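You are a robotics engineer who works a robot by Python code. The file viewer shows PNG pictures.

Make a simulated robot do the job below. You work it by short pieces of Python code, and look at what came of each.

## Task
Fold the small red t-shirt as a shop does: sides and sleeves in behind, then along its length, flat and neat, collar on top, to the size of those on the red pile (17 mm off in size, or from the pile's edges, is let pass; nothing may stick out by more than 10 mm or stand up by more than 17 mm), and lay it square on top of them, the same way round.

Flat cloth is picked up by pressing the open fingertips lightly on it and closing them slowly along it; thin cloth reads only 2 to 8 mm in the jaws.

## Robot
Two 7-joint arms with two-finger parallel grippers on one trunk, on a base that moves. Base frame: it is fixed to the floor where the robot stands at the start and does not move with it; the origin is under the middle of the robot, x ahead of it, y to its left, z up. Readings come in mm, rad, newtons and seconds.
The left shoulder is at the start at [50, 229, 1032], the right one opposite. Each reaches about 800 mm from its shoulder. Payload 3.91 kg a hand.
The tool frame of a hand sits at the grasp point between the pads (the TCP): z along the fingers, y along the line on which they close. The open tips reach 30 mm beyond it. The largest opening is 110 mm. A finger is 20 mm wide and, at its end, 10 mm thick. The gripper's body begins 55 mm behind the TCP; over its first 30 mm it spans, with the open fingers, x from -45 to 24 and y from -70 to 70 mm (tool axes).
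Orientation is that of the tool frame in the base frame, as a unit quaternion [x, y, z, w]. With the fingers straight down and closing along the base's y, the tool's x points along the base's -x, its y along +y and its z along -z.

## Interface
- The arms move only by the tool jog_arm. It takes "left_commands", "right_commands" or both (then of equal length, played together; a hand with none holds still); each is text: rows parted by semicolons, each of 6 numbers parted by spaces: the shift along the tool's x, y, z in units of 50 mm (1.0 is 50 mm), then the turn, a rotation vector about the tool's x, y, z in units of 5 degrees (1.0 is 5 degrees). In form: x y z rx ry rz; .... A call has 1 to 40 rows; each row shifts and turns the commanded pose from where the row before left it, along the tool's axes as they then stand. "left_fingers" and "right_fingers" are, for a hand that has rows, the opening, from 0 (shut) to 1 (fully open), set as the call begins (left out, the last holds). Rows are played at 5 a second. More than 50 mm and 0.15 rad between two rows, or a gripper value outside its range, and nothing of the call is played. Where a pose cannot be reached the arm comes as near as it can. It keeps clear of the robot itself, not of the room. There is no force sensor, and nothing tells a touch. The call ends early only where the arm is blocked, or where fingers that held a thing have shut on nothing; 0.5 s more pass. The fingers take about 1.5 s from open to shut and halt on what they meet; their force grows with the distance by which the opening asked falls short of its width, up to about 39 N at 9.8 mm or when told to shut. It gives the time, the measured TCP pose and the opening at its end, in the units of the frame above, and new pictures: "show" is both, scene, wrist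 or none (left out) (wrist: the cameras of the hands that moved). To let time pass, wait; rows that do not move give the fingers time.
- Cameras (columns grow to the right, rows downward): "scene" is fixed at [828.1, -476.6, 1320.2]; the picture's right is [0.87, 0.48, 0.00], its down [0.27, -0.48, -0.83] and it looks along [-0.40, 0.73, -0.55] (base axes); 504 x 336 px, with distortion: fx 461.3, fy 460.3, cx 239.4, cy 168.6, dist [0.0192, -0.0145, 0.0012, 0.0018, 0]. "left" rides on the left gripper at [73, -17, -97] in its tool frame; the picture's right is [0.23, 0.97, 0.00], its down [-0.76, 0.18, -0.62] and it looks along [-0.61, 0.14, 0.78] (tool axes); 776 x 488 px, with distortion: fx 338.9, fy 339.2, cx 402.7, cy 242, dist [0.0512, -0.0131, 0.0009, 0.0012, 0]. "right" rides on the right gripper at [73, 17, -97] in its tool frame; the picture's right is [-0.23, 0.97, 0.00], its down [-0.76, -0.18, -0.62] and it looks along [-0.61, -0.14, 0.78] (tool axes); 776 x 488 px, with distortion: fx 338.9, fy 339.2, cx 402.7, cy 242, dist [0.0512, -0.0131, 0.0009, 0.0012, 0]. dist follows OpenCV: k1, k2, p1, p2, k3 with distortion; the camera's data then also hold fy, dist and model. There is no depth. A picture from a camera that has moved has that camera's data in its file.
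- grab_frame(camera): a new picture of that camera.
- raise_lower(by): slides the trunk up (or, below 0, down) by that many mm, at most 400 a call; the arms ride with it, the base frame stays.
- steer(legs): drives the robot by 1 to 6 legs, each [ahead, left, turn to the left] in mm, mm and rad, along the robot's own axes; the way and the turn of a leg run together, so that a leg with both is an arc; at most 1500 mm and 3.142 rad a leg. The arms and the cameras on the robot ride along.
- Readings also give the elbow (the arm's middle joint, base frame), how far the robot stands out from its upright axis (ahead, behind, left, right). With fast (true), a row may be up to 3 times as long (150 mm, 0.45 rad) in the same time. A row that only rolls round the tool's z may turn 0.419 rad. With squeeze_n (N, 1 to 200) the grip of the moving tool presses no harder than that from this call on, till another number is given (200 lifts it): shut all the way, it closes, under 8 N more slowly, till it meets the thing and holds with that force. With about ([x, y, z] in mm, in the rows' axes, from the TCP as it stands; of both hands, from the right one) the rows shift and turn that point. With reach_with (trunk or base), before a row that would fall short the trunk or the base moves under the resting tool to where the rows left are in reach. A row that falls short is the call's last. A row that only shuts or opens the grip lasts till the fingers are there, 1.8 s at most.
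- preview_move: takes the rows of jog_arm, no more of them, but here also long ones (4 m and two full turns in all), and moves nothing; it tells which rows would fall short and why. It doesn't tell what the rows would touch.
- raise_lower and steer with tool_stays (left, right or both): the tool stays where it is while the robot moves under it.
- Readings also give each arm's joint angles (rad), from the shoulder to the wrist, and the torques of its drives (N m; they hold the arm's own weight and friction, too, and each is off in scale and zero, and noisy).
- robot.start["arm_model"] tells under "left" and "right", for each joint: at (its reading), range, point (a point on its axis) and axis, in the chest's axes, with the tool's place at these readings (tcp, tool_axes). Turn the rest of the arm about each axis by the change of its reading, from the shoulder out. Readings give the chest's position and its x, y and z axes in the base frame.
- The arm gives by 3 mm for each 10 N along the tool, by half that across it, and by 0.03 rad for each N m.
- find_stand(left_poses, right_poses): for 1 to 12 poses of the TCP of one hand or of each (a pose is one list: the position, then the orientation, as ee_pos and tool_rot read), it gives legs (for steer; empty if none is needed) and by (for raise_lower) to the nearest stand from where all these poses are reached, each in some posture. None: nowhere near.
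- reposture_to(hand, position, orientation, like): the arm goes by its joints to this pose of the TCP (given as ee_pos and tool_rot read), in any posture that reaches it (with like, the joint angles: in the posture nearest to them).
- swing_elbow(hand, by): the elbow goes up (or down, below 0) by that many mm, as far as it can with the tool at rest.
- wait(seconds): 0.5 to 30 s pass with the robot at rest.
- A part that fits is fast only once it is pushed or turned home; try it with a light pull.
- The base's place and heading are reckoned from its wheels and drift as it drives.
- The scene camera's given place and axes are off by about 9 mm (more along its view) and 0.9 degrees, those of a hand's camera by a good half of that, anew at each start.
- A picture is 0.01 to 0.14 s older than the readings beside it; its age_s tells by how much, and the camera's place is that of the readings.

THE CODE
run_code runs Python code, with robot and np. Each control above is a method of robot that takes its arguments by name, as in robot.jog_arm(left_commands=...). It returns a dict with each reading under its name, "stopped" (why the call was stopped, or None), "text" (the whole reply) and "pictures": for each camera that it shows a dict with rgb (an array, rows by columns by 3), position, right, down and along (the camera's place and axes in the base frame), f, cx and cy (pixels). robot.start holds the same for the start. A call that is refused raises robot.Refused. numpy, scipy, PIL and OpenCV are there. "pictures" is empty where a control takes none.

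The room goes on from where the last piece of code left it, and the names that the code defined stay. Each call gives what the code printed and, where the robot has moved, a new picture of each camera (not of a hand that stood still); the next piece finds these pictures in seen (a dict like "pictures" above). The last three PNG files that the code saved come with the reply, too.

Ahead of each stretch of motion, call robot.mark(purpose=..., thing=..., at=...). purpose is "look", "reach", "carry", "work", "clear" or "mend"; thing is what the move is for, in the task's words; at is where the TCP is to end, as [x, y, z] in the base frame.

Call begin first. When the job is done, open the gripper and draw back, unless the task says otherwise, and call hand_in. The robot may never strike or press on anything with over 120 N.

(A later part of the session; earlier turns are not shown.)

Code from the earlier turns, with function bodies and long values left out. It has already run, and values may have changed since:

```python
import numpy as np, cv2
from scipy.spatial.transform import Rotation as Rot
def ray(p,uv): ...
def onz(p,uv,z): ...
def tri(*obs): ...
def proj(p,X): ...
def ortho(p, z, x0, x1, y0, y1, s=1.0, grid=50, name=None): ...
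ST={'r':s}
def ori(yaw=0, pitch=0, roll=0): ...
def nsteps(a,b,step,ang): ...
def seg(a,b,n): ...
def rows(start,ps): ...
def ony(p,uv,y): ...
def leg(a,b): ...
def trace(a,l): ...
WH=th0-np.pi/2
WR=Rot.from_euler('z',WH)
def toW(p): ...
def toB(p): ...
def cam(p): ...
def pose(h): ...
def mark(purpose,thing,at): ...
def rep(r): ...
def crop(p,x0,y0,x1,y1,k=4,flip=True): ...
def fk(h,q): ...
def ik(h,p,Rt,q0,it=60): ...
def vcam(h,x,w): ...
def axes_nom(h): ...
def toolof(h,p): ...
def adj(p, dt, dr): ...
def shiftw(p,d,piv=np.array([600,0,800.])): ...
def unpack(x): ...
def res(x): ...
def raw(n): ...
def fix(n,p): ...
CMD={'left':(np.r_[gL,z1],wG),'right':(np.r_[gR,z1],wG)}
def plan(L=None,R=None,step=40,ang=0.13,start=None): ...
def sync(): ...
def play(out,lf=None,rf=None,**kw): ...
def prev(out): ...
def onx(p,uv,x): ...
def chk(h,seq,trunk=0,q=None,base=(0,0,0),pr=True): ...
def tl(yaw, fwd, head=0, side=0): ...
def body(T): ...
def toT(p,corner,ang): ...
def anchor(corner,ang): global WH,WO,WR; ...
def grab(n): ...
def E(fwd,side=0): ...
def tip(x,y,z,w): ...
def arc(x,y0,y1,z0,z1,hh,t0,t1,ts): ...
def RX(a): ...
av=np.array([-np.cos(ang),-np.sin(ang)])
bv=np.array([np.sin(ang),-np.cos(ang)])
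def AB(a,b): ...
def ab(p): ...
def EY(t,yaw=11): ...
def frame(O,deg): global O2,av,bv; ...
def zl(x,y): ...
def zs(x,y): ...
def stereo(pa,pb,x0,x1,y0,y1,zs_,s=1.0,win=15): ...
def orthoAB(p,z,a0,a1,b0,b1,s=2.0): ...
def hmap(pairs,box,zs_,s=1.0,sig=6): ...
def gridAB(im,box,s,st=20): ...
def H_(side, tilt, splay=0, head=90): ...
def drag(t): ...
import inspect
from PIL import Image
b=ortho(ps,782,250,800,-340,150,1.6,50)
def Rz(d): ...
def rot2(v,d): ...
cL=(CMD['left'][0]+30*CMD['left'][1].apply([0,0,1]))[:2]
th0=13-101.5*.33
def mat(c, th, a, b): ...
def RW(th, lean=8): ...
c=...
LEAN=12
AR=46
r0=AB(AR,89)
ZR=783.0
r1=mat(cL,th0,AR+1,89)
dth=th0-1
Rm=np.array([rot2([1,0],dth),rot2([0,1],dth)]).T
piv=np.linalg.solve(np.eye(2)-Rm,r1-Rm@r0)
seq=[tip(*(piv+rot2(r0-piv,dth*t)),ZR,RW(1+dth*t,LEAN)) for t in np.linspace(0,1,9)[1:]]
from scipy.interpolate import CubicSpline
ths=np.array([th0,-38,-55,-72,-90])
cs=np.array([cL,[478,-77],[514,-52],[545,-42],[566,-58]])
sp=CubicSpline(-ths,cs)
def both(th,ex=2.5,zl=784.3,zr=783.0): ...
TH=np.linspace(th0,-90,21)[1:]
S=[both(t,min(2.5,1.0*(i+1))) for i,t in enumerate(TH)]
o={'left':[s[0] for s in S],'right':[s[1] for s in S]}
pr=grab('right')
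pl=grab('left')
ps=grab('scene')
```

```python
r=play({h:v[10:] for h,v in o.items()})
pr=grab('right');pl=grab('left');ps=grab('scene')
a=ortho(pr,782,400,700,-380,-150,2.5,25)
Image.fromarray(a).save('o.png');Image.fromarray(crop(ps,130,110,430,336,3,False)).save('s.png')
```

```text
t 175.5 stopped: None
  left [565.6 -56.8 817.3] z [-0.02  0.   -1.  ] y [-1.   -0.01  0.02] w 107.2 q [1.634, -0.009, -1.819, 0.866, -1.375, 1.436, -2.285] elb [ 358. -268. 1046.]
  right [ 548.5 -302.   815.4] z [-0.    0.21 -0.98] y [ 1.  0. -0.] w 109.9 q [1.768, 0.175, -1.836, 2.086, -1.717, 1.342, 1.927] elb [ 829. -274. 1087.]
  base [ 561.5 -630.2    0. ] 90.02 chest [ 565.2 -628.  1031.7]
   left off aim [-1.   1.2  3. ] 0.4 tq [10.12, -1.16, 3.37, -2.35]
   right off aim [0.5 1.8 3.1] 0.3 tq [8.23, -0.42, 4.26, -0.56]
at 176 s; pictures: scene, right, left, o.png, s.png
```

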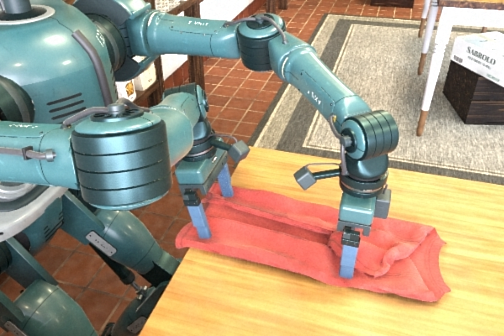

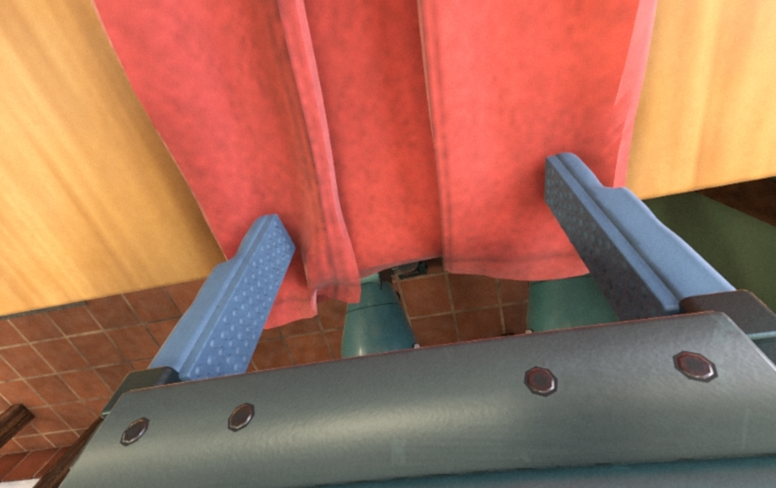

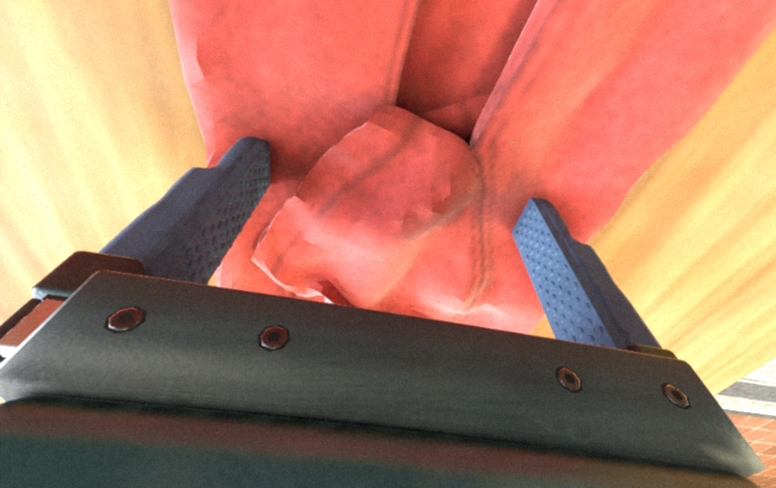

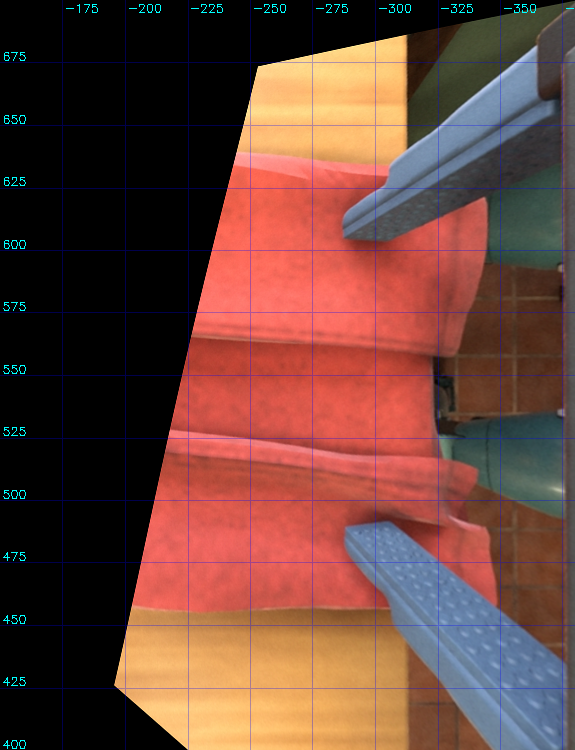

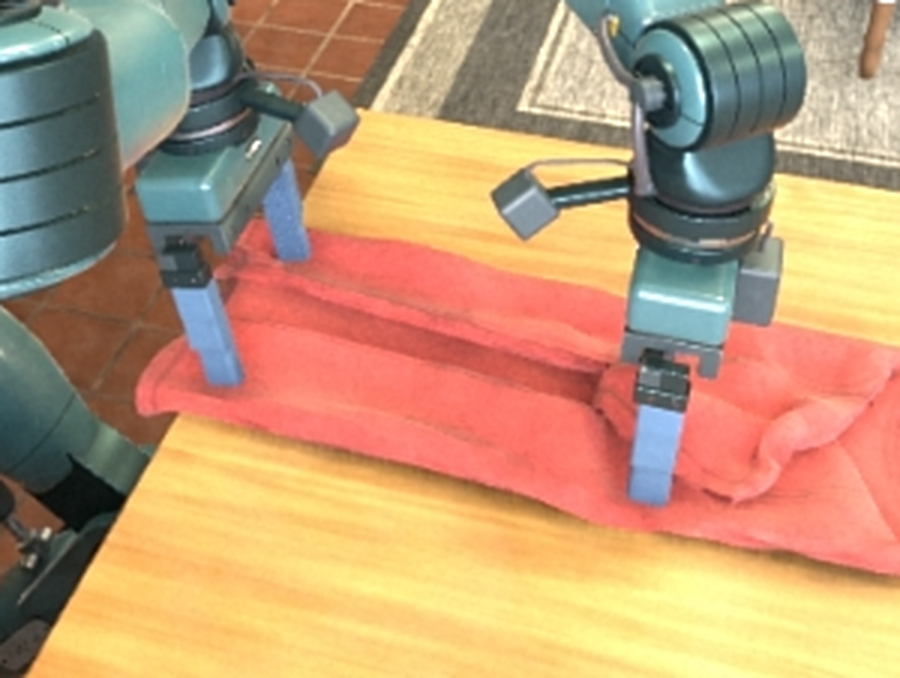

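```python
def G(side,tilt,splay,cam='out',head=90):
    w=H_(side,tilt,splay,head)
    return w if cam=='out' else w*Rot.from_euler('z',180,degrees=True)
xs={'left':486,'right':604}
def foldseq(h,cam,splay,t0=60):
    x=xs[h]
    return [tip(x,-345,800,G(h,t0,splay,cam)),tip(x,-318,780,G(h,t0,splay,cam)),tip(x,-300,880,G(h,35,splay,cam)),tip(x,-250,975,G(h,10,splay,cam)),tip(x,-140,940,G(h,0,splay,cam)),tip(x,-55,800,G(h,-10,splay,cam))]
for by,tr in((-630,0),(-630,120),(-720,0)):
  for h in('left','right'):
    for cam in('in','out'):
        print('--',by,tr,h,cam)
        q=np.array(ST['r'][h+'_joint angles'])
        # get there by steps
        y0={'left':90,'right':270}[h];y1={('left','in'):180,('left','out'):360,('right','in'):360,('right','out'):180}[h,cam]
        pre=[(np.array([{'left':440,'right':660}[h],-300,950.]),tl(y0+(y1-y0)*t,30*t,90)) for t in np.linspace(0,1,7)]
        q=chk(h,pre,trunk=tr,q=q,base=(561.5,by,90),pr=False)
        s=foldseq(h,cam,20 if cam=='in' else 12)
        chk(h,[s[0],s[1],s[3],s[5]],trunk=tr,q=q,base=(561.5,by,90))
print(robot.start['arm_model']['left']['range'])
```

```text
-- -630 0 left in
left [ 476. -369.  814.] err 94.0 [ 1.95 -0.35 -2.54  2.48 -2.83  1.95  1.63] elb [ 323.  112. 1123.]
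left [ 476. -342.  794.] err 82.2 [ 1.98 -0.37 -2.54  2.48 -2.83  1.82  1.7 ] elb [ 318.  106. 1130.]
left [ 476. -255. 1003.] err 104.7 [ 2.94  0.15 -2.54  2.13 -2.83 -0.72  1.75] elb [ 129.  265. 1330.]
left [476. -50. 828.] err 158.5 [ 2.    0.04 -2.54  0.94 -2.83 -1.24  1.7 ] elb [ 339.  229. 1147.]
-- -630 0 left out
left [ 480. -370.  815.] err 145.2 [ 0.95  0.69 -1.89  2.48 -2.83  1.95  2.97] elb [250. 412. 881.]
left [ 480. -343.  795.] err 141.6 [ 0.88  0.76 -1.84  2.48 -2.83  1.79  2.97] elb [230. 429. 877.]
left [ 480. -255. 1004.] err 0.0 [ 2.22  0.68 -1.75  2.06 -1.14  1.31  2.9 ] elb [ 254.  409. 1182.]
left [480. -50. 829.] err 0.0 [ 1.62  0.22 -1.78  0.84 -1.13  1.48  2.17] elb [ 357.  277. 1043.]
-- -630 0 right in
right [ 614. -369.  814.] err 65.2 [ 1.93 -0.35 -2.51  2.48 -2.78  1.91  1.52] elb [ 325. -112. 1117.]
right [ 614. -342.  794.] err 43.7 [ 1.93 -0.34 -2.54  2.48 -2.83  1.8   1.54] elb [ 326. -114. 1117.]
right [ 614. -255. 1003.] err 76.4 [ 2.94  0.07 -2.54  2.08 -2.83 -0.69  1.79] elb [ 129. -239. 1332.]
right [614. -50. 828.] err 147.5 [ 1.97 -0.03 -2.54  0.89 -2.83 -1.24  1.75] elb [ 341. -208. 1138.]
-- -630 0 right out
right [ 610. -370.  815.] err 113.2 [ 0.96  0.47 -1.9   2.48 -2.83  1.98  2.97] elb [ 280. -353.  864.]
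right [ 610. -343.  795.] err 110.9 [ 0.95  0.55 -1.87  2.48 -2.83  1.89  2.97] elb [ 270. -374.  868.]
right [ 610. -255. 1004.] err 0.0 [ 2.28  0.56 -1.82  2.01 -1.09  1.22  2.93] elb [ 260. -377. 1207.]
right [610. -50. 829.] err 0.0 [ 1.62  0.13 -1.79  0.77 -1.12  1.48  2.19] elb [ 360. -249. 1042.]
-- -630 120 left in
left [ 476. -369.  814.] err 91.7 [ 1.55 -0.37 -2.54  2.44 -2.83  1.96  1.68] elb [ 334.  106. 1129.]
left [ 476. -342.  794.] err 109.9 [ 1.58 -0.37 -2.54  2.37 -2.83  1.84  1.69] elb [ 335.  106. 1139.]
left [ 476. -255. 1003.] err 102.8 [ 2.73  0.1  -2.54  2.27 -2.83 -0.27  1.51] elb [ 188.  250. 1430.]
left [476. -50. 828.] err 158.9 [ 1.72  0.01 -2.54  0.76 -2.83 -1.14  1.63] elb [ 359.  221. 1181.]
-- -630 120 left out
left [ 480. -370.  815.] err 195.5 [ 0.62  0.84 -1.97  2.48 -2.83  1.64  2.97] elb [171. 448. 968.]
left [ 480. -343.  795.] err 190.7 [ 0.45  0.84 -1.75  2.48 -2.83  1.52  2.97] elb [143. 446. 950.]
left [ 480. -255. 1004.] err 0.0 [ 1.31  0.66 -1.16  2.19 -1.75  1.66  2.97] elb [ 300.  404. 1094.]
left [480. -50. 829.] err 0.0 [ 1.28  0.14 -1.44  0.67 -1.55  1.45  2.08] elb [ 348.  253. 1067.]
-- -630 120 right in
right [ 614. -369.  814.] err 65.0 [ 1.52 -0.37 -2.54  2.36 -2.83  1.93  1.55] elb [ 334. -106. 1122.]
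right [ 614. -342.  794.] err 83.3 [ 1.55 -0.37 -2.54  2.29 -2.83  1.81  1.57] elb [ 334. -106. 1130.]
right [ 614. -255. 1003.] err 79.1 [ 2.72 -0.   -2.54  2.22 -2.73 -0.27  1.51] elb [ 193. -217. 1427.]
right [614. -50. 828.] err 150.9 [ 1.68 -0.06 -2.54  0.7  -2.83 -1.15  1.69] elb [ 359. -200. 1171.]
-- -630 120 right out
right [ 610. -370.  815.] err 172.9 [ 0.76  0.65 -2.07  2.48 -2.83  1.72  2.97] elb [ 220. -404.  959.]
right [ 610. -343.  795.] err 181.3 [ 0.62  0.7  -1.9   2.48 -2.83  1.59  2.97] elb [ 190. -415.  946.]
right [ 610. -255. 1004.] err 0.0 [ 1.19  0.49 -1.05  2.15 -1.86  1.8   2.97] elb [ 316. -358. 1058.]
right [610. -50. 829.] err 0.0 [ 1.27  0.04 -1.37  0.57 -1.63  1.47  2.08] elb [ 348. -221. 1063.]
-- -720 0 left in
left [ 476. -369.  814.] err 29.7 [ 2.02  0.11 -2.54  2.48 -2.83  1.52  1.25] elb [ 336.  253. 1151.]
left [ 476. -342.  794.] err 39.2 [ 1.9   0.29 -2.54  2.48 -2.83  1.44  1.05] elb [ 340.  306. 1113.]
left [ 476. -255. 1003.] err 0.0 [ 2.09  0.66 -1.78  1.76 -1.12  1.23 -0.54] elb [ 274.  404. 1157.]
left [476. -50. 828.] err 41.8 [ 1.54 -0.09 -1.75  0.06 -0.99  1.61 -1.38] elb [ 357.  182. 1017.]
-- -720 0 left out
left [ 480. -370.  815.] err 91.9 [ 0.88  0.75 -1.58  2.48 -2.83  1.64  2.97] elb [235. 426. 879.]
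left [ 480. -343.  795.] err 89.8 [ 0.82  0.76 -1.52  2.48 -2.83  1.52  2.97] elb [226. 428. 870.]
left [ 480. -255. 1004.] err 0.0 [ 1.96  0.59 -1.58  1.73 -1.29  1.46  2.71] elb [ 298.  385. 1134.]
left [480. -50. 829.] err 46.0 [ 1.55 -0.13 -1.66  0.06 -1.22  1.64  1.79] elb [ 355.  169. 1023.]
-- -720 0 right in
right [ 614. -369.  814.] err 10.5 [ 2.07 -0.09 -2.54  2.48 -2.83  1.51  1.37] elb [ 328. -189. 1164.]
right [ 614. -342.  794.] err 13.4 [ 1.97  0.02 -2.54  2.43 -2.83  1.44  1.25] elb [ 342. -224. 1139.]
right [ 614. -255. 1003.] err 122.0 [ 2.79  0.03 -2.54  1.77 -2.83 -0.8   1.73] elb [ 172. -227. 1318.]
right [614. -50. 828.] err 130.1 [ 1.6  -0.15 -2.54  0.06 -2.83 -1.62  1.79] elb [ 355. -171. 1026.]
-- -720 0 right out
right [ 610. -370.  815.] err 81.6 [ 0.95  0.59 -1.65  2.48 -2.83  1.72  2.97] elb [ 268. -386.  876.]
right [ 610. -343.  795.] err 89.9 [ 0.9   0.63 -1.6   2.47 -2.83  1.6   2.97] elb [ 256. -395.  869.]
right [ 610. -255. 1004.] err 0.0 [ 1.97  0.5  -1.58  1.68 -1.29  1.44  2.76] elb [ 310. -359. 1140.]
right [610. -50. 829.] err 51.8 [ 1.55 -0.18 -1.66  0.06 -1.21  1.63  1.84] elb [ 351. -154. 1023.]
[[-1.15192, 2.96706], [-0.40143, 2.56563], [-2.56563, 2.56563], [0.03491, 2.51327], [-2.86234, 2.86234], [-2.00713, 2.00713], [-3.00197, 3.00197]]
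at 176 s; pictures: none, as the robot has not moved
```

```python
import time
lim=np.array(robot.start['arm_model']['left']['range'])
def solve(h,seq,base,trunk,q):
    Rb=Rot.from_euler('z',base[2],degrees=True);out=[];E_=0
    for p,w in seq:
        pp=Rb.inv().apply(np.array(p,float)-[base[0],base[1],1032+trunk]);q,e,pts=ik(h,pp,Rb.inv()*w,q);out.append(q);E_=max(E_,e)
    return np.array(out),E_
t=time.time()
h='right'
for by in(-630,-700,-770):
  for tr in(-120,0):
    for splay in(15,35,50):
      for cam in('in','out'):
        x=xs[h]
        s=[tip(x,-140,940,G(h,0,splay,cam)),tip(x,-250,975,G(h,15,splay,cam)),tip(x,-300,880,G(h,35,splay,cam)),tip(x,-310,820,G(h,50,splay,cam)),tip(x,-318,780,G(h,60,splay,cam)),tip(x,-345,790,G(h,60,splay,cam))]
        q0=np.array([1.6,.5,-1.6,1.5,-1.3,1.3,-.5 if cam=='in' else 2.5])
        Q,e=solve(h,s,(561.5,by,90),tr,q0)
        _,e2=solve(h,[tip(x,-55,800,G(h,-10,splay,cam))],(561.5,by,90),tr,Q[0])
        print(by,tr,splay,cam,'err %.0f end %.0f'%(e,e2),Q[-2].round(2),'margin %.2f'%np.minimum(Q-lim[:,0],lim[:,1]-Q).min())
print(time.time()-t)
```

```text
-630 -120 15 in err 127 end 0 [ 2.33  0.12 -2.07  2.48 -2.4   1.57  1.15] margin 0.03
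-630 -120 15 out err 124 end 0 [ 2.24  0.16 -2.04  2.48  0.72 -1.64  1.08] margin 0.03
-630 -120 35 in err 421 end 0 [ 1.15  1.18 -1.57  2.48 -2.83  1.21  0.1 ] margin 0.03
-630 -120 35 out err 339 end 0 [ 0.05  0.75 -0.65  2.48 -2.83  1.34  2.49] margin 0.03
-630 -120 50 in err 242 end 0 [ 0.08  1.14 -0.5   2.48 -2.63  0.71 -0.61] margin 0.03
-630 -120 50 out err 221 end 0 [-0.17  0.71 -0.25  2.48 -2.41  0.98  2.06] margin 0.03
-630 0 15 in err 70 end 0 [ 1.87 -0.28 -2.52  2.48 -2.76  1.84  1.43] margin 0.03
-630 0 15 out err 128 end 0 [ 0.91  0.63 -1.85  2.48 -2.83  1.8   2.97] margin 0.03
-630 0 35 in err 102 end 0 [-0.68 -0.03 -0.31  2.48 -2.76  0.95 -1.88] margin 0.03
-630 0 35 out err 96 end 0 [-0.7  -0.09 -0.29  2.48 -2.73  0.98  1.19] margin 0.03
-630 0 50 in err 55 end 0 [-0.46  0.49 -0.3   2.48 -2.34  0.73 -1.67] margin 0.03
-630 0 50 out err 52 end 0 [-0.48  0.4  -0.25  2.48 -2.31  0.8   1.39] margin 0.03
-700 -120 15 in err 78 end 41 [ 2.05  0.41 -2.07  2.48 -2.62  1.51  0.71] margin 0.03
-700 -120 15 out err 62 end 41 [ 1.07  0.52 -1.3   2.48 -2.83  1.85  2.97] margin 0.03
-700 -120 35 in err 120 end 22 [ 0.99  0.94 -1.23  2.48 -2.81  1.12 -0.18] margin 0.03
-700 -120 35 out err 110 end 23 [ 0.3   0.5  -0.56  2.48 -2.75  1.38  2.29] margin 0.03
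-700 -120 50 in err 74 end 9 [ 0.55  1.   -0.78  2.48 -2.46  0.72 -0.67] margin 0.03
-700 -120 50 out err 68 end 9 [ 0.25  0.7  -0.42  2.48 -2.32  0.97  2.12] margin 0.03
-700 0 15 in err 15 end 32 [ 1.97 -0.09 -2.54  2.45 -2.83  1.55  1.29] margin 0.03
-700 0 15 out err 101 end 32 [ 0.85  0.67 -1.61  2.48 -2.83  1.58  2.97] margin 0.03
-700 0 35 in err 22 end 19 [-0.33  0.06 -0.3   2.44 -2.76  1.04 -1.65] margin 0.03
-700 0 35 out err 22 end 19 [-0.34 -0.   -0.27  2.44 -2.74  1.06  1.42] margin 0.03
-700 0 50 in err 0 end 15 [-0.1   0.64 -0.45  2.33 -2.33  0.66 -1.43] margin 0.09
-700 0 50 out err 0 end 15 [-0.15  0.54 -0.37  2.33 -2.28  0.74  1.6 ] margin 0.09
-770 -120 15 in err 30 end 101 [ 1.81  0.59 -1.9   2.41 -2.68  1.37  0.36] margin 0.03
-770 -120 15 out err 30 end 101 [ 1.03  0.56 -1.17  2.41 -2.83  1.62  2.87] margin 0.03
-770 -120 35 in err 10 end 86 [ 0.98  0.87 -1.12  2.41 -2.67  0.99 -0.36] margin 0.03
-770 -120 35 out err 10 end 86 [ 0.45  0.48 -0.53  2.41 -2.62  1.27  2.22] margin 0.03
-770 -120 50 in err 0 end 73 [ 0.87  0.98 -1.03  2.3  -2.32  0.57 -0.71] margin 0.11
-770 -120 50 out err 0 end 76 [ 0.59  0.83 -0.69  2.3  -2.22  0.75  2.18] margin 0.11
-770 0 15 in err 30 end 96 [ 1.9   0.19 -2.49  2.28 -2.83  1.33  0.99] margin 0.03
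-770 0 15 out err 76 end 96 [ 0.88  0.66 -1.46  2.32 -2.83  1.38  2.97] margin 0.03
-770 0 35 in err 0 end 84 [ 0.01  0.32 -0.42  2.25 -2.73  0.95 -1.32] margin 0.13
-770 0 35 out err 0 end 84 [-0.04  0.17 -0.33  2.25 -2.7   1.02  1.65] margin 0.14
-770 0 50 in err 0 end 82 [ 0.3   0.77 -0.72  2.12 -2.27  0.5  -1.25] margin 0.29
-770 0 50 out err 0 end 82 [ 0.21  0.69 -0.61  2.12 -2.22  0.58  1.76] margin 0.29
3.210019111633301
at 176 s; pictures: none, as the robot has not moved
```

```python
for h in('left','right'):
 for by in(-700,-740,-770):
  for tr in(0,60):
    for splay in(15,30):
        cam='out';x=xs[h]
        s=[tip(x,-300,950,G(h,15,splay,cam)),tip(x,-305,880,G(h,35,splay,cam)),tip(x,-310,820,G(h,50,splay,cam)),tip(x,-318,780,G(h,60,splay,cam)),tip(x,-345,790,G(h,60,splay,cam))]
        q0=np.array([1.6,.5,-1.6,1.5,1.8,-1.3,-.6])
        Q,e=solve(h,s,(561.5,by,90),tr,q0)
        Q2,e2=solve(h,[tip(x,-110,950,G(h,0,splay,cam)),tip(x,10,805,G(h,-15,splay,cam))],(561.5,-545,90),tr,Q[0])
        print(h,by,tr,splay,'err %.0f end %.0f'%(e,e2),Q[-2].round(2),Q2[-1].round(2),'margin %.2f'%np.minimum(Q-lim[:,0],lim[:,1]-Q).min())
```

```text
left -700 0 15 err 40 end 0 [ 0.89  0.77 -1.67  2.48 -0.23 -1.48  0.03] [ 1.54  0.26 -1.58  0.88  1.92 -1.59 -0.92] margin 0.03
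left -700 0 30 err 45 end 0 [ 0.76  1.02 -1.51  2.48 -0.23 -0.95 -0.01] [ 1.4   0.39 -1.38  0.98  1.95 -1.51 -0.95] margin 0.03
left -700 60 15 err 0 end 0 [ 0.66  0.78 -1.61  2.35 -0.42 -1.33  0.03] [ 1.42  0.24 -1.55  0.83  1.84 -1.53 -0.97] margin 0.06
left -700 60 30 err 0 end 0 [ 0.56  0.97 -1.47  2.33 -0.43 -0.83  0.04] [ 1.3   0.36 -1.37  0.91  1.89 -1.45 -1.03] margin 0.07
left -740 0 15 err 5 end 0 [ 0.98  0.78 -1.64  2.41 -0.13 -1.37  0.04] [ 1.54  0.26 -1.58  0.88  1.92 -1.59 -0.92] margin 0.03
left -740 0 30 err 0 end 0 [ 0.82  0.99 -1.46  2.38 -0.11 -0.86 -0.05] [ 1.4   0.39 -1.38  0.98  1.94 -1.51 -0.95] margin 0.03
left -740 60 15 err 0 end 0 [ 0.76  0.77 -1.59  2.27 -0.31 -1.24  0.04] [ 1.42  0.24 -1.55  0.83  1.83 -1.53 -0.97] margin 0.16
left -740 60 30 err 0 end 0 [ 0.63  0.94 -1.42  2.24 -0.31 -0.76 -0.  ] [ 1.3   0.36 -1.36  0.91  1.88 -1.45 -1.03] margin 0.18
left -770 0 15 err 0 end 0 [ 1.02  0.78 -1.61  2.32 -0.06 -1.29  0.03] [ 1.53  0.26 -1.58  0.88  1.92 -1.59 -0.92] margin 0.10
left -770 0 30 err 0 end 0 [ 0.86  0.96 -1.43  2.29 -0.03 -0.8  -0.09] [ 1.4   0.39 -1.37  0.98  1.94 -1.51 -0.95] margin 0.12
left -770 60 15 err 0 end 0 [ 0.81  0.76 -1.57  2.19 -0.24 -1.18  0.03] [ 1.42  0.24 -1.55  0.83  1.83 -1.53 -0.97] margin 0.23
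left -770 60 30 err 0 end 0 [ 0.66  0.91 -1.38  2.16 -0.22 -0.7  -0.05] [ 1.3   0.36 -1.36  0.91  1.88 -1.45 -1.03] margin 0.26
right -700 0 15 err 15 end 0 [ 0.97  0.62 -1.73  2.45 -0.2  -1.58  0.08] [ 1.53  0.18 -1.56  0.82  1.91 -1.59 -0.89] margin 0.03
right -700 0 30 err 29 end 0 [ 0.81  0.87 -1.56  2.46 -0.23 -1.07 -0.01] [ 1.4   0.32 -1.37  0.95  1.92 -1.49 -0.91] margin 0.03
right -700 60 15 err 0 end 0 [ 0.7   0.65 -1.65  2.3  -0.4  -1.41  0.02] [ 1.41  0.15 -1.54  0.77  1.82 -1.52 -0.94] margin 0.11
right -700 60 30 err 0 end 0 [ 0.61  0.85 -1.52  2.31 -0.41 -0.93  0.02] [ 1.3   0.29 -1.36  0.88  1.87 -1.43 -0.99] margin 0.10
right -740 0 15 err 0 end 0 [ 1.04  0.64 -1.69  2.36 -0.11 -1.46  0.08] [ 1.53  0.18 -1.56  0.82  1.91 -1.59 -0.89] margin 0.07
right -740 0 30 err 0 end 0 [ 0.87  0.86 -1.51  2.36 -0.12 -0.97 -0.03] [ 1.4   0.32 -1.37  0.95  1.92 -1.49 -0.91] margin 0.06
right -740 60 15 err 0 end 0 [ 0.8   0.64 -1.63  2.22 -0.3  -1.33  0.05] [ 1.41  0.15 -1.54  0.77  1.82 -1.53 -0.94] margin 0.21
right -740 60 30 err 0 end 0 [ 0.67  0.82 -1.47  2.21 -0.3  -0.85 -0.01] [ 1.3   0.29 -1.36  0.88  1.86 -1.43 -0.99] margin 0.21
right -770 0 15 err 0 end 0 [ 1.07  0.64 -1.66  2.28 -0.05 -1.37  0.07] [ 1.53  0.18 -1.56  0.82  1.9  -1.59 -0.89] margin 0.15
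right -770 0 30 err 0 end 0 [ 0.9   0.84 -1.48  2.27 -0.05 -0.9  -0.07] [ 1.4   0.32 -1.37  0.95  1.92 -1.49 -0.91] margin 0.15
right -770 60 15 err 0 end 0 [ 0.85  0.64 -1.61  2.15 -0.23 -1.25  0.05] [ 1.41  0.15 -1.54  0.77  1.82 -1.53 -0.94] margin 0.28
right -770 60 30 err 0 end 0 [ 0.71  0.8  -1.44  2.13 -0.22 -0.79 -0.04] [ 1.3   0.29 -1.36  0.88  1.86 -1.43 -0.99] margin 0.28
at 176 s; pictures: none, as the robot has not moved
```

```python
L0,R0_=CMD['left'],CMD['right']
Ls=[(L0[0]+[0,0,40],L0[1]),(np.array([480,-110,985.]),tl(110,0,90))]
Rs=[(R0_[0]+[0,4,40],R0_[1]),(np.array([670,-230,985.]),tl(290,0,90))]
o=plan(L=Ls,R=Rs,step=[20,42]);prev(o)
mark('clear','small red t-shirt',Rs[-1][0])
r=play(o)
pr=grab('right');pl=grab('left');ps=grab('scene')
a=ortho(pl,785,420,680,-380,150,2,25);b=ortho(ps,785,420,680,-380,150,2,25);c=ortho(pr,785,420,680,-380,150,2,25)
Image.fromarray(np.vstack([a,b,c])).save('o.png');Image.fromarray(crop(ps,160,160,480,336,4,False)).save('s.png')
```

```text
every row is in reach
t 178.2 stopped: None
  left [ 479.7 -110.6  985.5] z [-0.  0. -1.] y [-0.94 -0.34 -0.  ] w 107.2 q [1.967, 0.349, -1.726, 1.307, -1.211, 1.651, -1.848] elb [ 249. -301. 1144.]
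  right [ 670.7 -229.6  985.9] z [-0.01  0.   -1.  ] y [ 0.94  0.34 -0.01] w 110.0 q [1.943, 0.597, -1.546, 1.864, -1.204, 1.695, 0.946] elb [ 952. -329. 1130.]
  base [ 561.5 -630.2    0. ] 90.02 chest [ 565.  -627.5 1031.9]
   left off aim [-0.3 -0.6  0.5] 0.1 tq [11.65, -0.12, 4.95, -2.97]
   right off aim [0.7 0.4 0.9] 0.4 tq [11.81, -1.01, 5.51, -2.38]
Traceback (most recent call last):
  File "code81", line 7, in <module>
    pr=grab('right');pl=grab('left');ps=grab('scene')
  File "code27", line 17, in grab
    return fix(n,raw(n))
                 ~~~^^^
  File "code16", line 3, in raw
    def raw(n): return cam(robot.grab_frame(camera=n)['pictures'][n])
                       ~~~^^^^^^^^^^^^^^^^^^^^^^^^^^^^^^^^^^^^^^^^^^^
TypeError: 'str' object is not callable
at 178 s; pictures: scene, right, left
```

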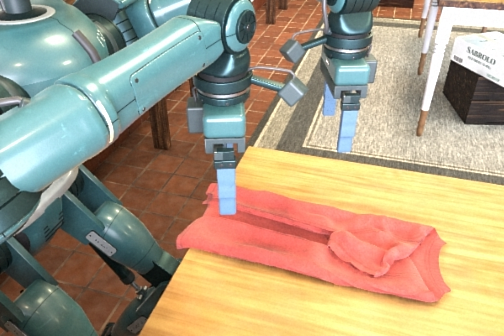

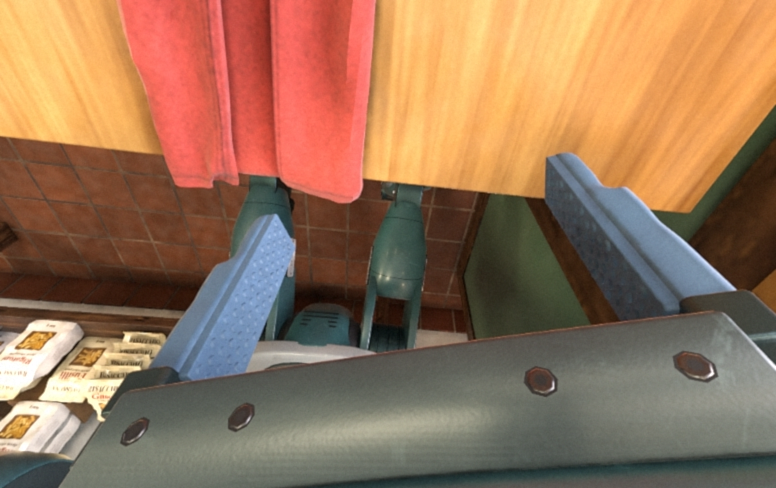

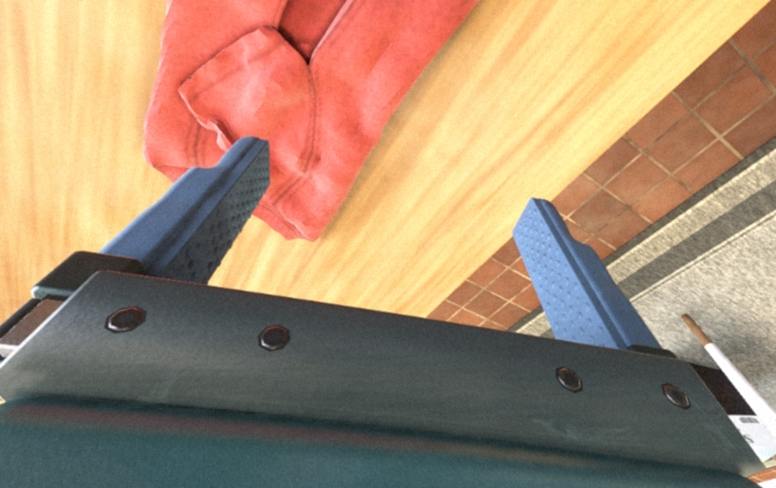

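```python
import linecache,re
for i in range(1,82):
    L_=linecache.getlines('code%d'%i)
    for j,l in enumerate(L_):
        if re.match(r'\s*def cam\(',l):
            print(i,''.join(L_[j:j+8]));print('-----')
import types
defs={}
for i in range(1,82):
    for l in linecache.getlines('code%d'%i):
        m=re.match(r'def (\w+)\(',l)
        if m: defs[m.group(1)]=i
print([(k,v) for k,v in defs.items() if not callable(globals().get(k))])
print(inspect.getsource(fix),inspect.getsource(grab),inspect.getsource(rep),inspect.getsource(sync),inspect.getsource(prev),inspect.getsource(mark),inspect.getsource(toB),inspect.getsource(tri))
```

```text
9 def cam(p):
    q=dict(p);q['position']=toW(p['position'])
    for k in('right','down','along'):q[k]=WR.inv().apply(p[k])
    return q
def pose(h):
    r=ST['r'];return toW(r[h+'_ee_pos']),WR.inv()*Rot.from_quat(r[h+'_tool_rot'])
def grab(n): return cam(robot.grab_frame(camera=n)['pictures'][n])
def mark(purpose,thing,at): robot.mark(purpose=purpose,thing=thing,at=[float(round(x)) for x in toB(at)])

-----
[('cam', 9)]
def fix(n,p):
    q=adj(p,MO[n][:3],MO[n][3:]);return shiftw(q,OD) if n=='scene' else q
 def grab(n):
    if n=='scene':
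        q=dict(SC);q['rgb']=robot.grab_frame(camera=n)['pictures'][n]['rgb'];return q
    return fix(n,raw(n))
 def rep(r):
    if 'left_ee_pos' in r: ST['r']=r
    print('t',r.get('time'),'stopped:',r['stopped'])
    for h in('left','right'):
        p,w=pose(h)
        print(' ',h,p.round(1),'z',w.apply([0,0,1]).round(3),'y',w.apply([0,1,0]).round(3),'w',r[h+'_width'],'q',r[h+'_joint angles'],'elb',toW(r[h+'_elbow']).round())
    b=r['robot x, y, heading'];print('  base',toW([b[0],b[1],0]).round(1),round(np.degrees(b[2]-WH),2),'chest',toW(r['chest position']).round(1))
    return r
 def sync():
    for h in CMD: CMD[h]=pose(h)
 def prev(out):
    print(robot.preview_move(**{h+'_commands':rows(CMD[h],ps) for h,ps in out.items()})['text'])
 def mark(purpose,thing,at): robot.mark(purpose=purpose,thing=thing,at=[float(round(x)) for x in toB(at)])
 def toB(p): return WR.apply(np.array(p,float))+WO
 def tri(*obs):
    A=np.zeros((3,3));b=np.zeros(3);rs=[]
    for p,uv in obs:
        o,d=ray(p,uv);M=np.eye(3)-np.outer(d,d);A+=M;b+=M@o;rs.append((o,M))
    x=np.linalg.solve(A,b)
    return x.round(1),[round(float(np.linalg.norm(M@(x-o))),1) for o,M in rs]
at 178 s; pictures: none, as the robot has not moved
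```

```python
def cam(p):
    q=dict(p);q['position']=toW(p['position'])
    for k in('right','down','along'):q[k]=WR.inv().apply(p[k])
    return q
pr=grab('right');pl=grab('left');ps=grab('scene')
PL1,PR1,PS1=pl,pr,ps
a_=ortho(pl,785,430,670,-380,150,2,25);b_=ortho(ps,785,430,670,-380,150,2,25);c_=ortho(pr,785,430,670,-380,150,2,25)
Image.fromarray(np.vstack([a_,b_,c_])).save('o.png');Image.fromarray(crop(ps,160,160,480,336,4,False)).save('s.png')
Image.fromarray(crop(pl,120,0,480,260,3,True)).save('l.png')
```

```text
at 178 s; pictures: o.png, s.png, l.png
```

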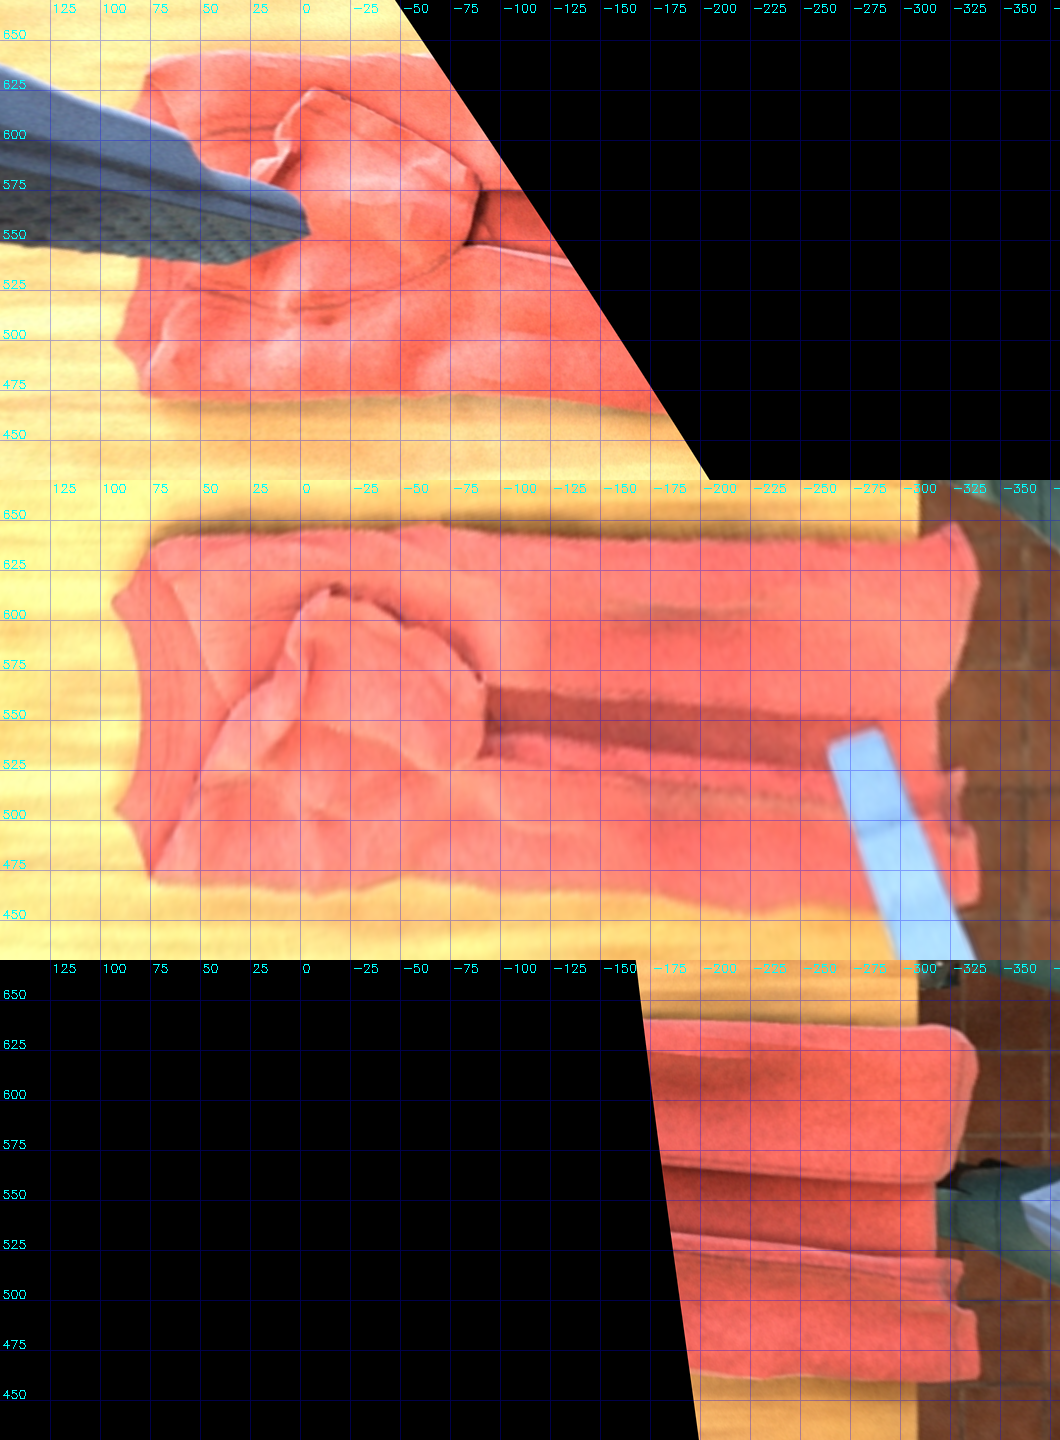

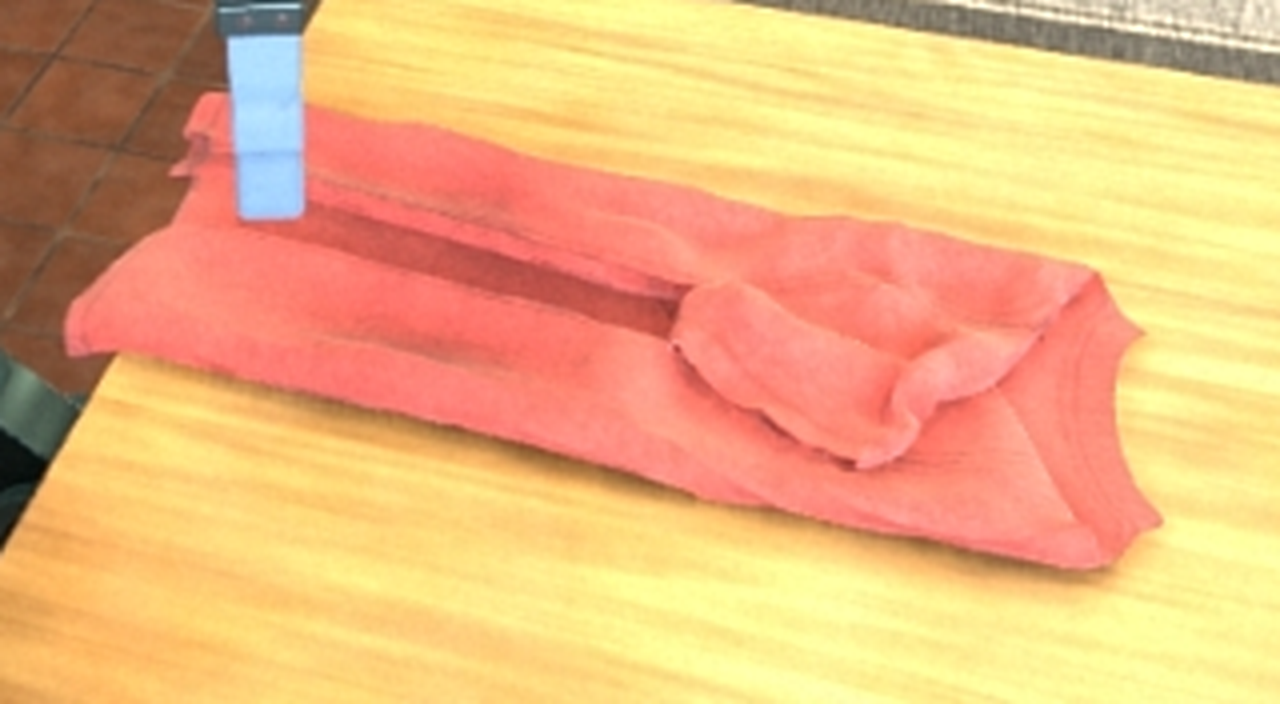

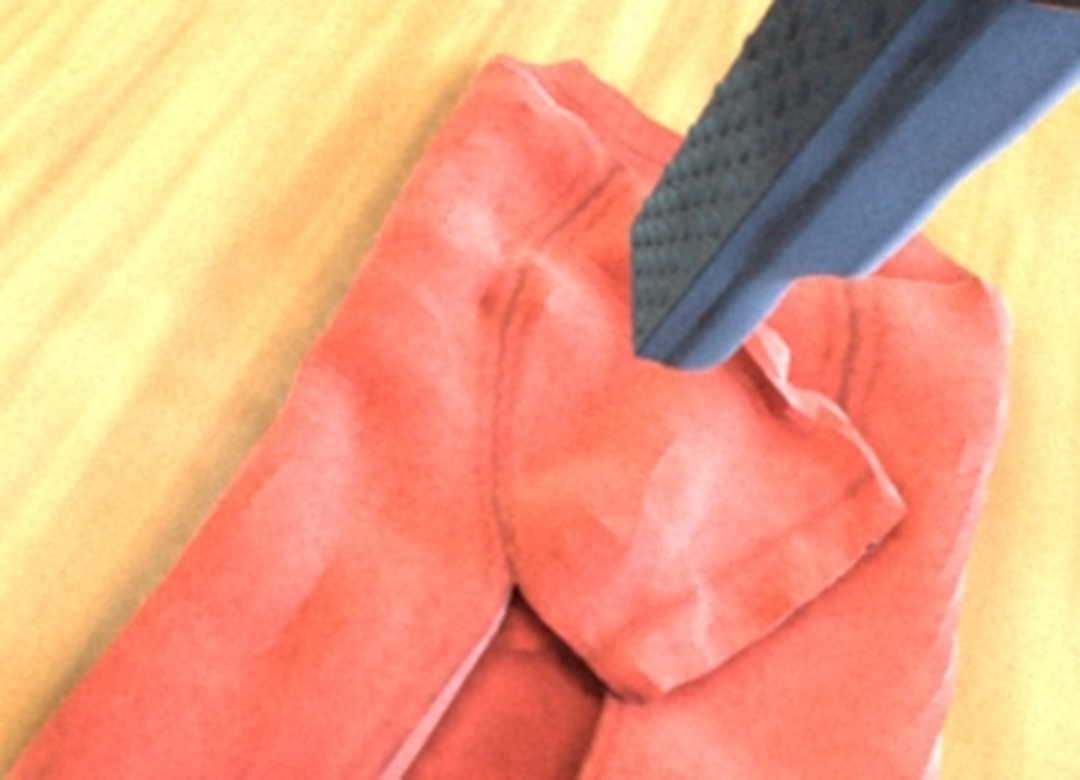

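```python
frame((640,-345),-90)
print(av,bv)
import matplotlib
```

```text
[-0.  1.] [-1. -0.]
Traceback (most recent call last):
  File "code84", line 3, in <module>
    import matplotlib
ModuleNotFoundError: No module named 'matplotlib'
at 178 s; pictures: none, as the robot has not moved
```

```python
def sp_(x,y): return (160+x/4-.375,160+y/4-.375)
def lp_(x,y): return (479-(x/3-.33),259-(y/3-.33))
print('cuff far',tri((ps,sp_(862,468)),(pl,lp_(905,512))))
print('cuff near',tri((ps,sp_(672,345)),(pl,lp_(660,698))))
print('collar tip',tri((ps,sp_(1146,333)),(pl,lp_(578,60))))
print('shoulder2',tri((ps,sp_(1096,268)),(pl,lp_(500,57))))
Image.fromarray(crop(pr,130,120,400,230,4,False)).save('r.png');Image.fromarray(crop(ps,165,170,245,265,10,False)).save('s.png')
```

```text
cuff far (array([623.7, -12.6, 793.7]), [0.3, 0.3])
cuff near (array([583.3, -89.6, 797.9]), [0.9, 0.9])
collar tip (array([498.8,  95.5, 780.5]), [1.0, 1.0])
shoulder2 (array([475.1,  74. , 790.1]), [0.3, 0.3])
at 178 s; pictures: r.png, s.png
```

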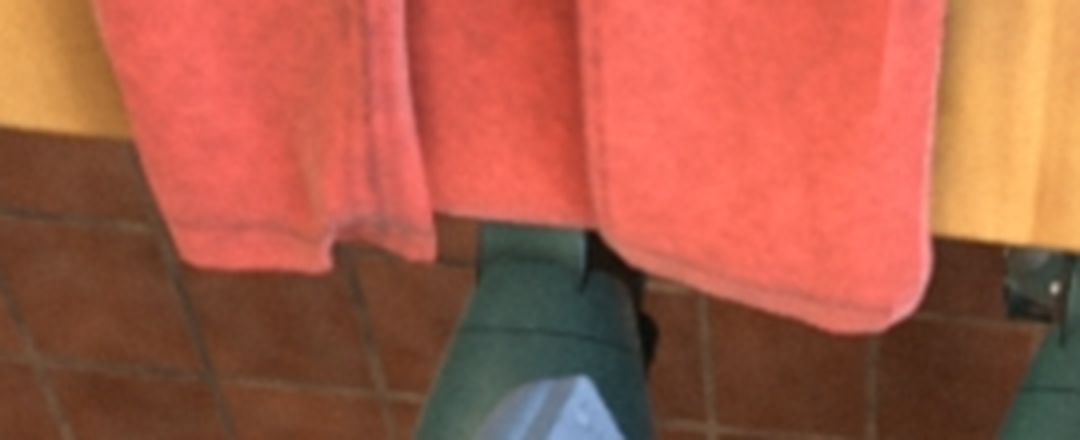

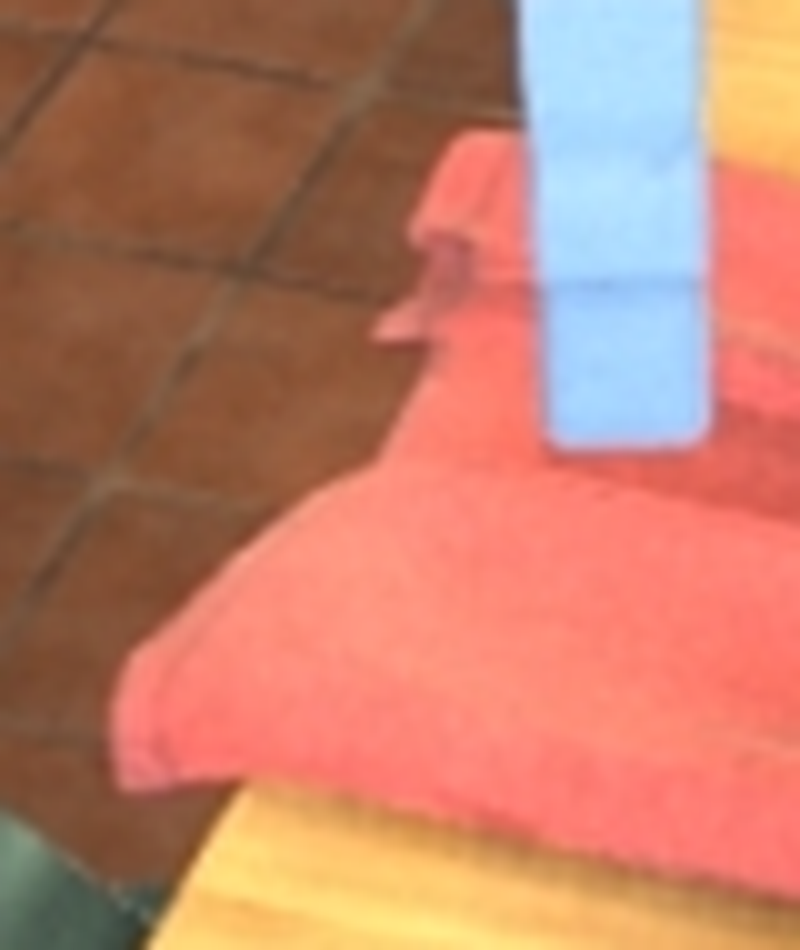

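```python
SPL=25
xs={'left':487,'right':609}
PRE={h:tip(xs[h]+(-15 if h=='left' else 15),-330,935,G(h,40,SPL)) for h in xs}
mark('reach','small red t-shirt',PRE['left'][0])
r=rep(robot.steer(legs=[[-130,13,0]]));sync()
bb=toW(np.r_[r['robot x, y, heading'][:2],0]);hd=np.degrees(r['robot x, y, heading'][2]-WH)
LK={}
for h in xs:
    Q,e=solve(h,[PRE[h]],(bb[0],bb[1],hd),0,np.array([1.3,.7,-1.6,1.9,1.0,-1.2,-.3]));LK[h]=Q[0];print(h,Q[0].round(2),e)
pr=grab('right');pl=grab('left');PL2,PR2=pl,pr
a_=ortho(pl,777.5,250,700,-400,150,1.5,25);c_=ortho(pr,777.5,400,1000,-400,-200,1.5,25)
Image.fromarray(a_).save('o.png');Image.fromarray(c_).save('o2.png')
```

```text
t 179.8 stopped: None
  left [ 467.5 -239.2  984.9] z [-0.  0. -1.] y [-0.94 -0.34 -0.  ] w 107.2 q [1.965, 0.351, -1.728, 1.307, -1.211, 1.651, -1.85] elb [ 237. -430. 1144.]
  right [ 659.  -358.8  985.7] z [-0. -0. -1.] y [ 0.94  0.34 -0.  ] w 110.0 q [1.943, 0.593, -1.548, 1.861, -1.204, 1.698, 0.946] elb [ 939. -457. 1130.]
  base [ 554.7 -753.3    0. ] 90.14 chest [ 552.6 -756.5 1031.8]
left [ 1.57  0.94 -1.34  2.4   1.13 -1.2  -0.19] 1.7288250917028504e-13
right [ 1.58  0.89 -1.35  2.4   1.11 -1.22 -0.14] 3.43714720612747e-13
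at 180 s; pictures: scene, right, left, o.png, o2.png
```

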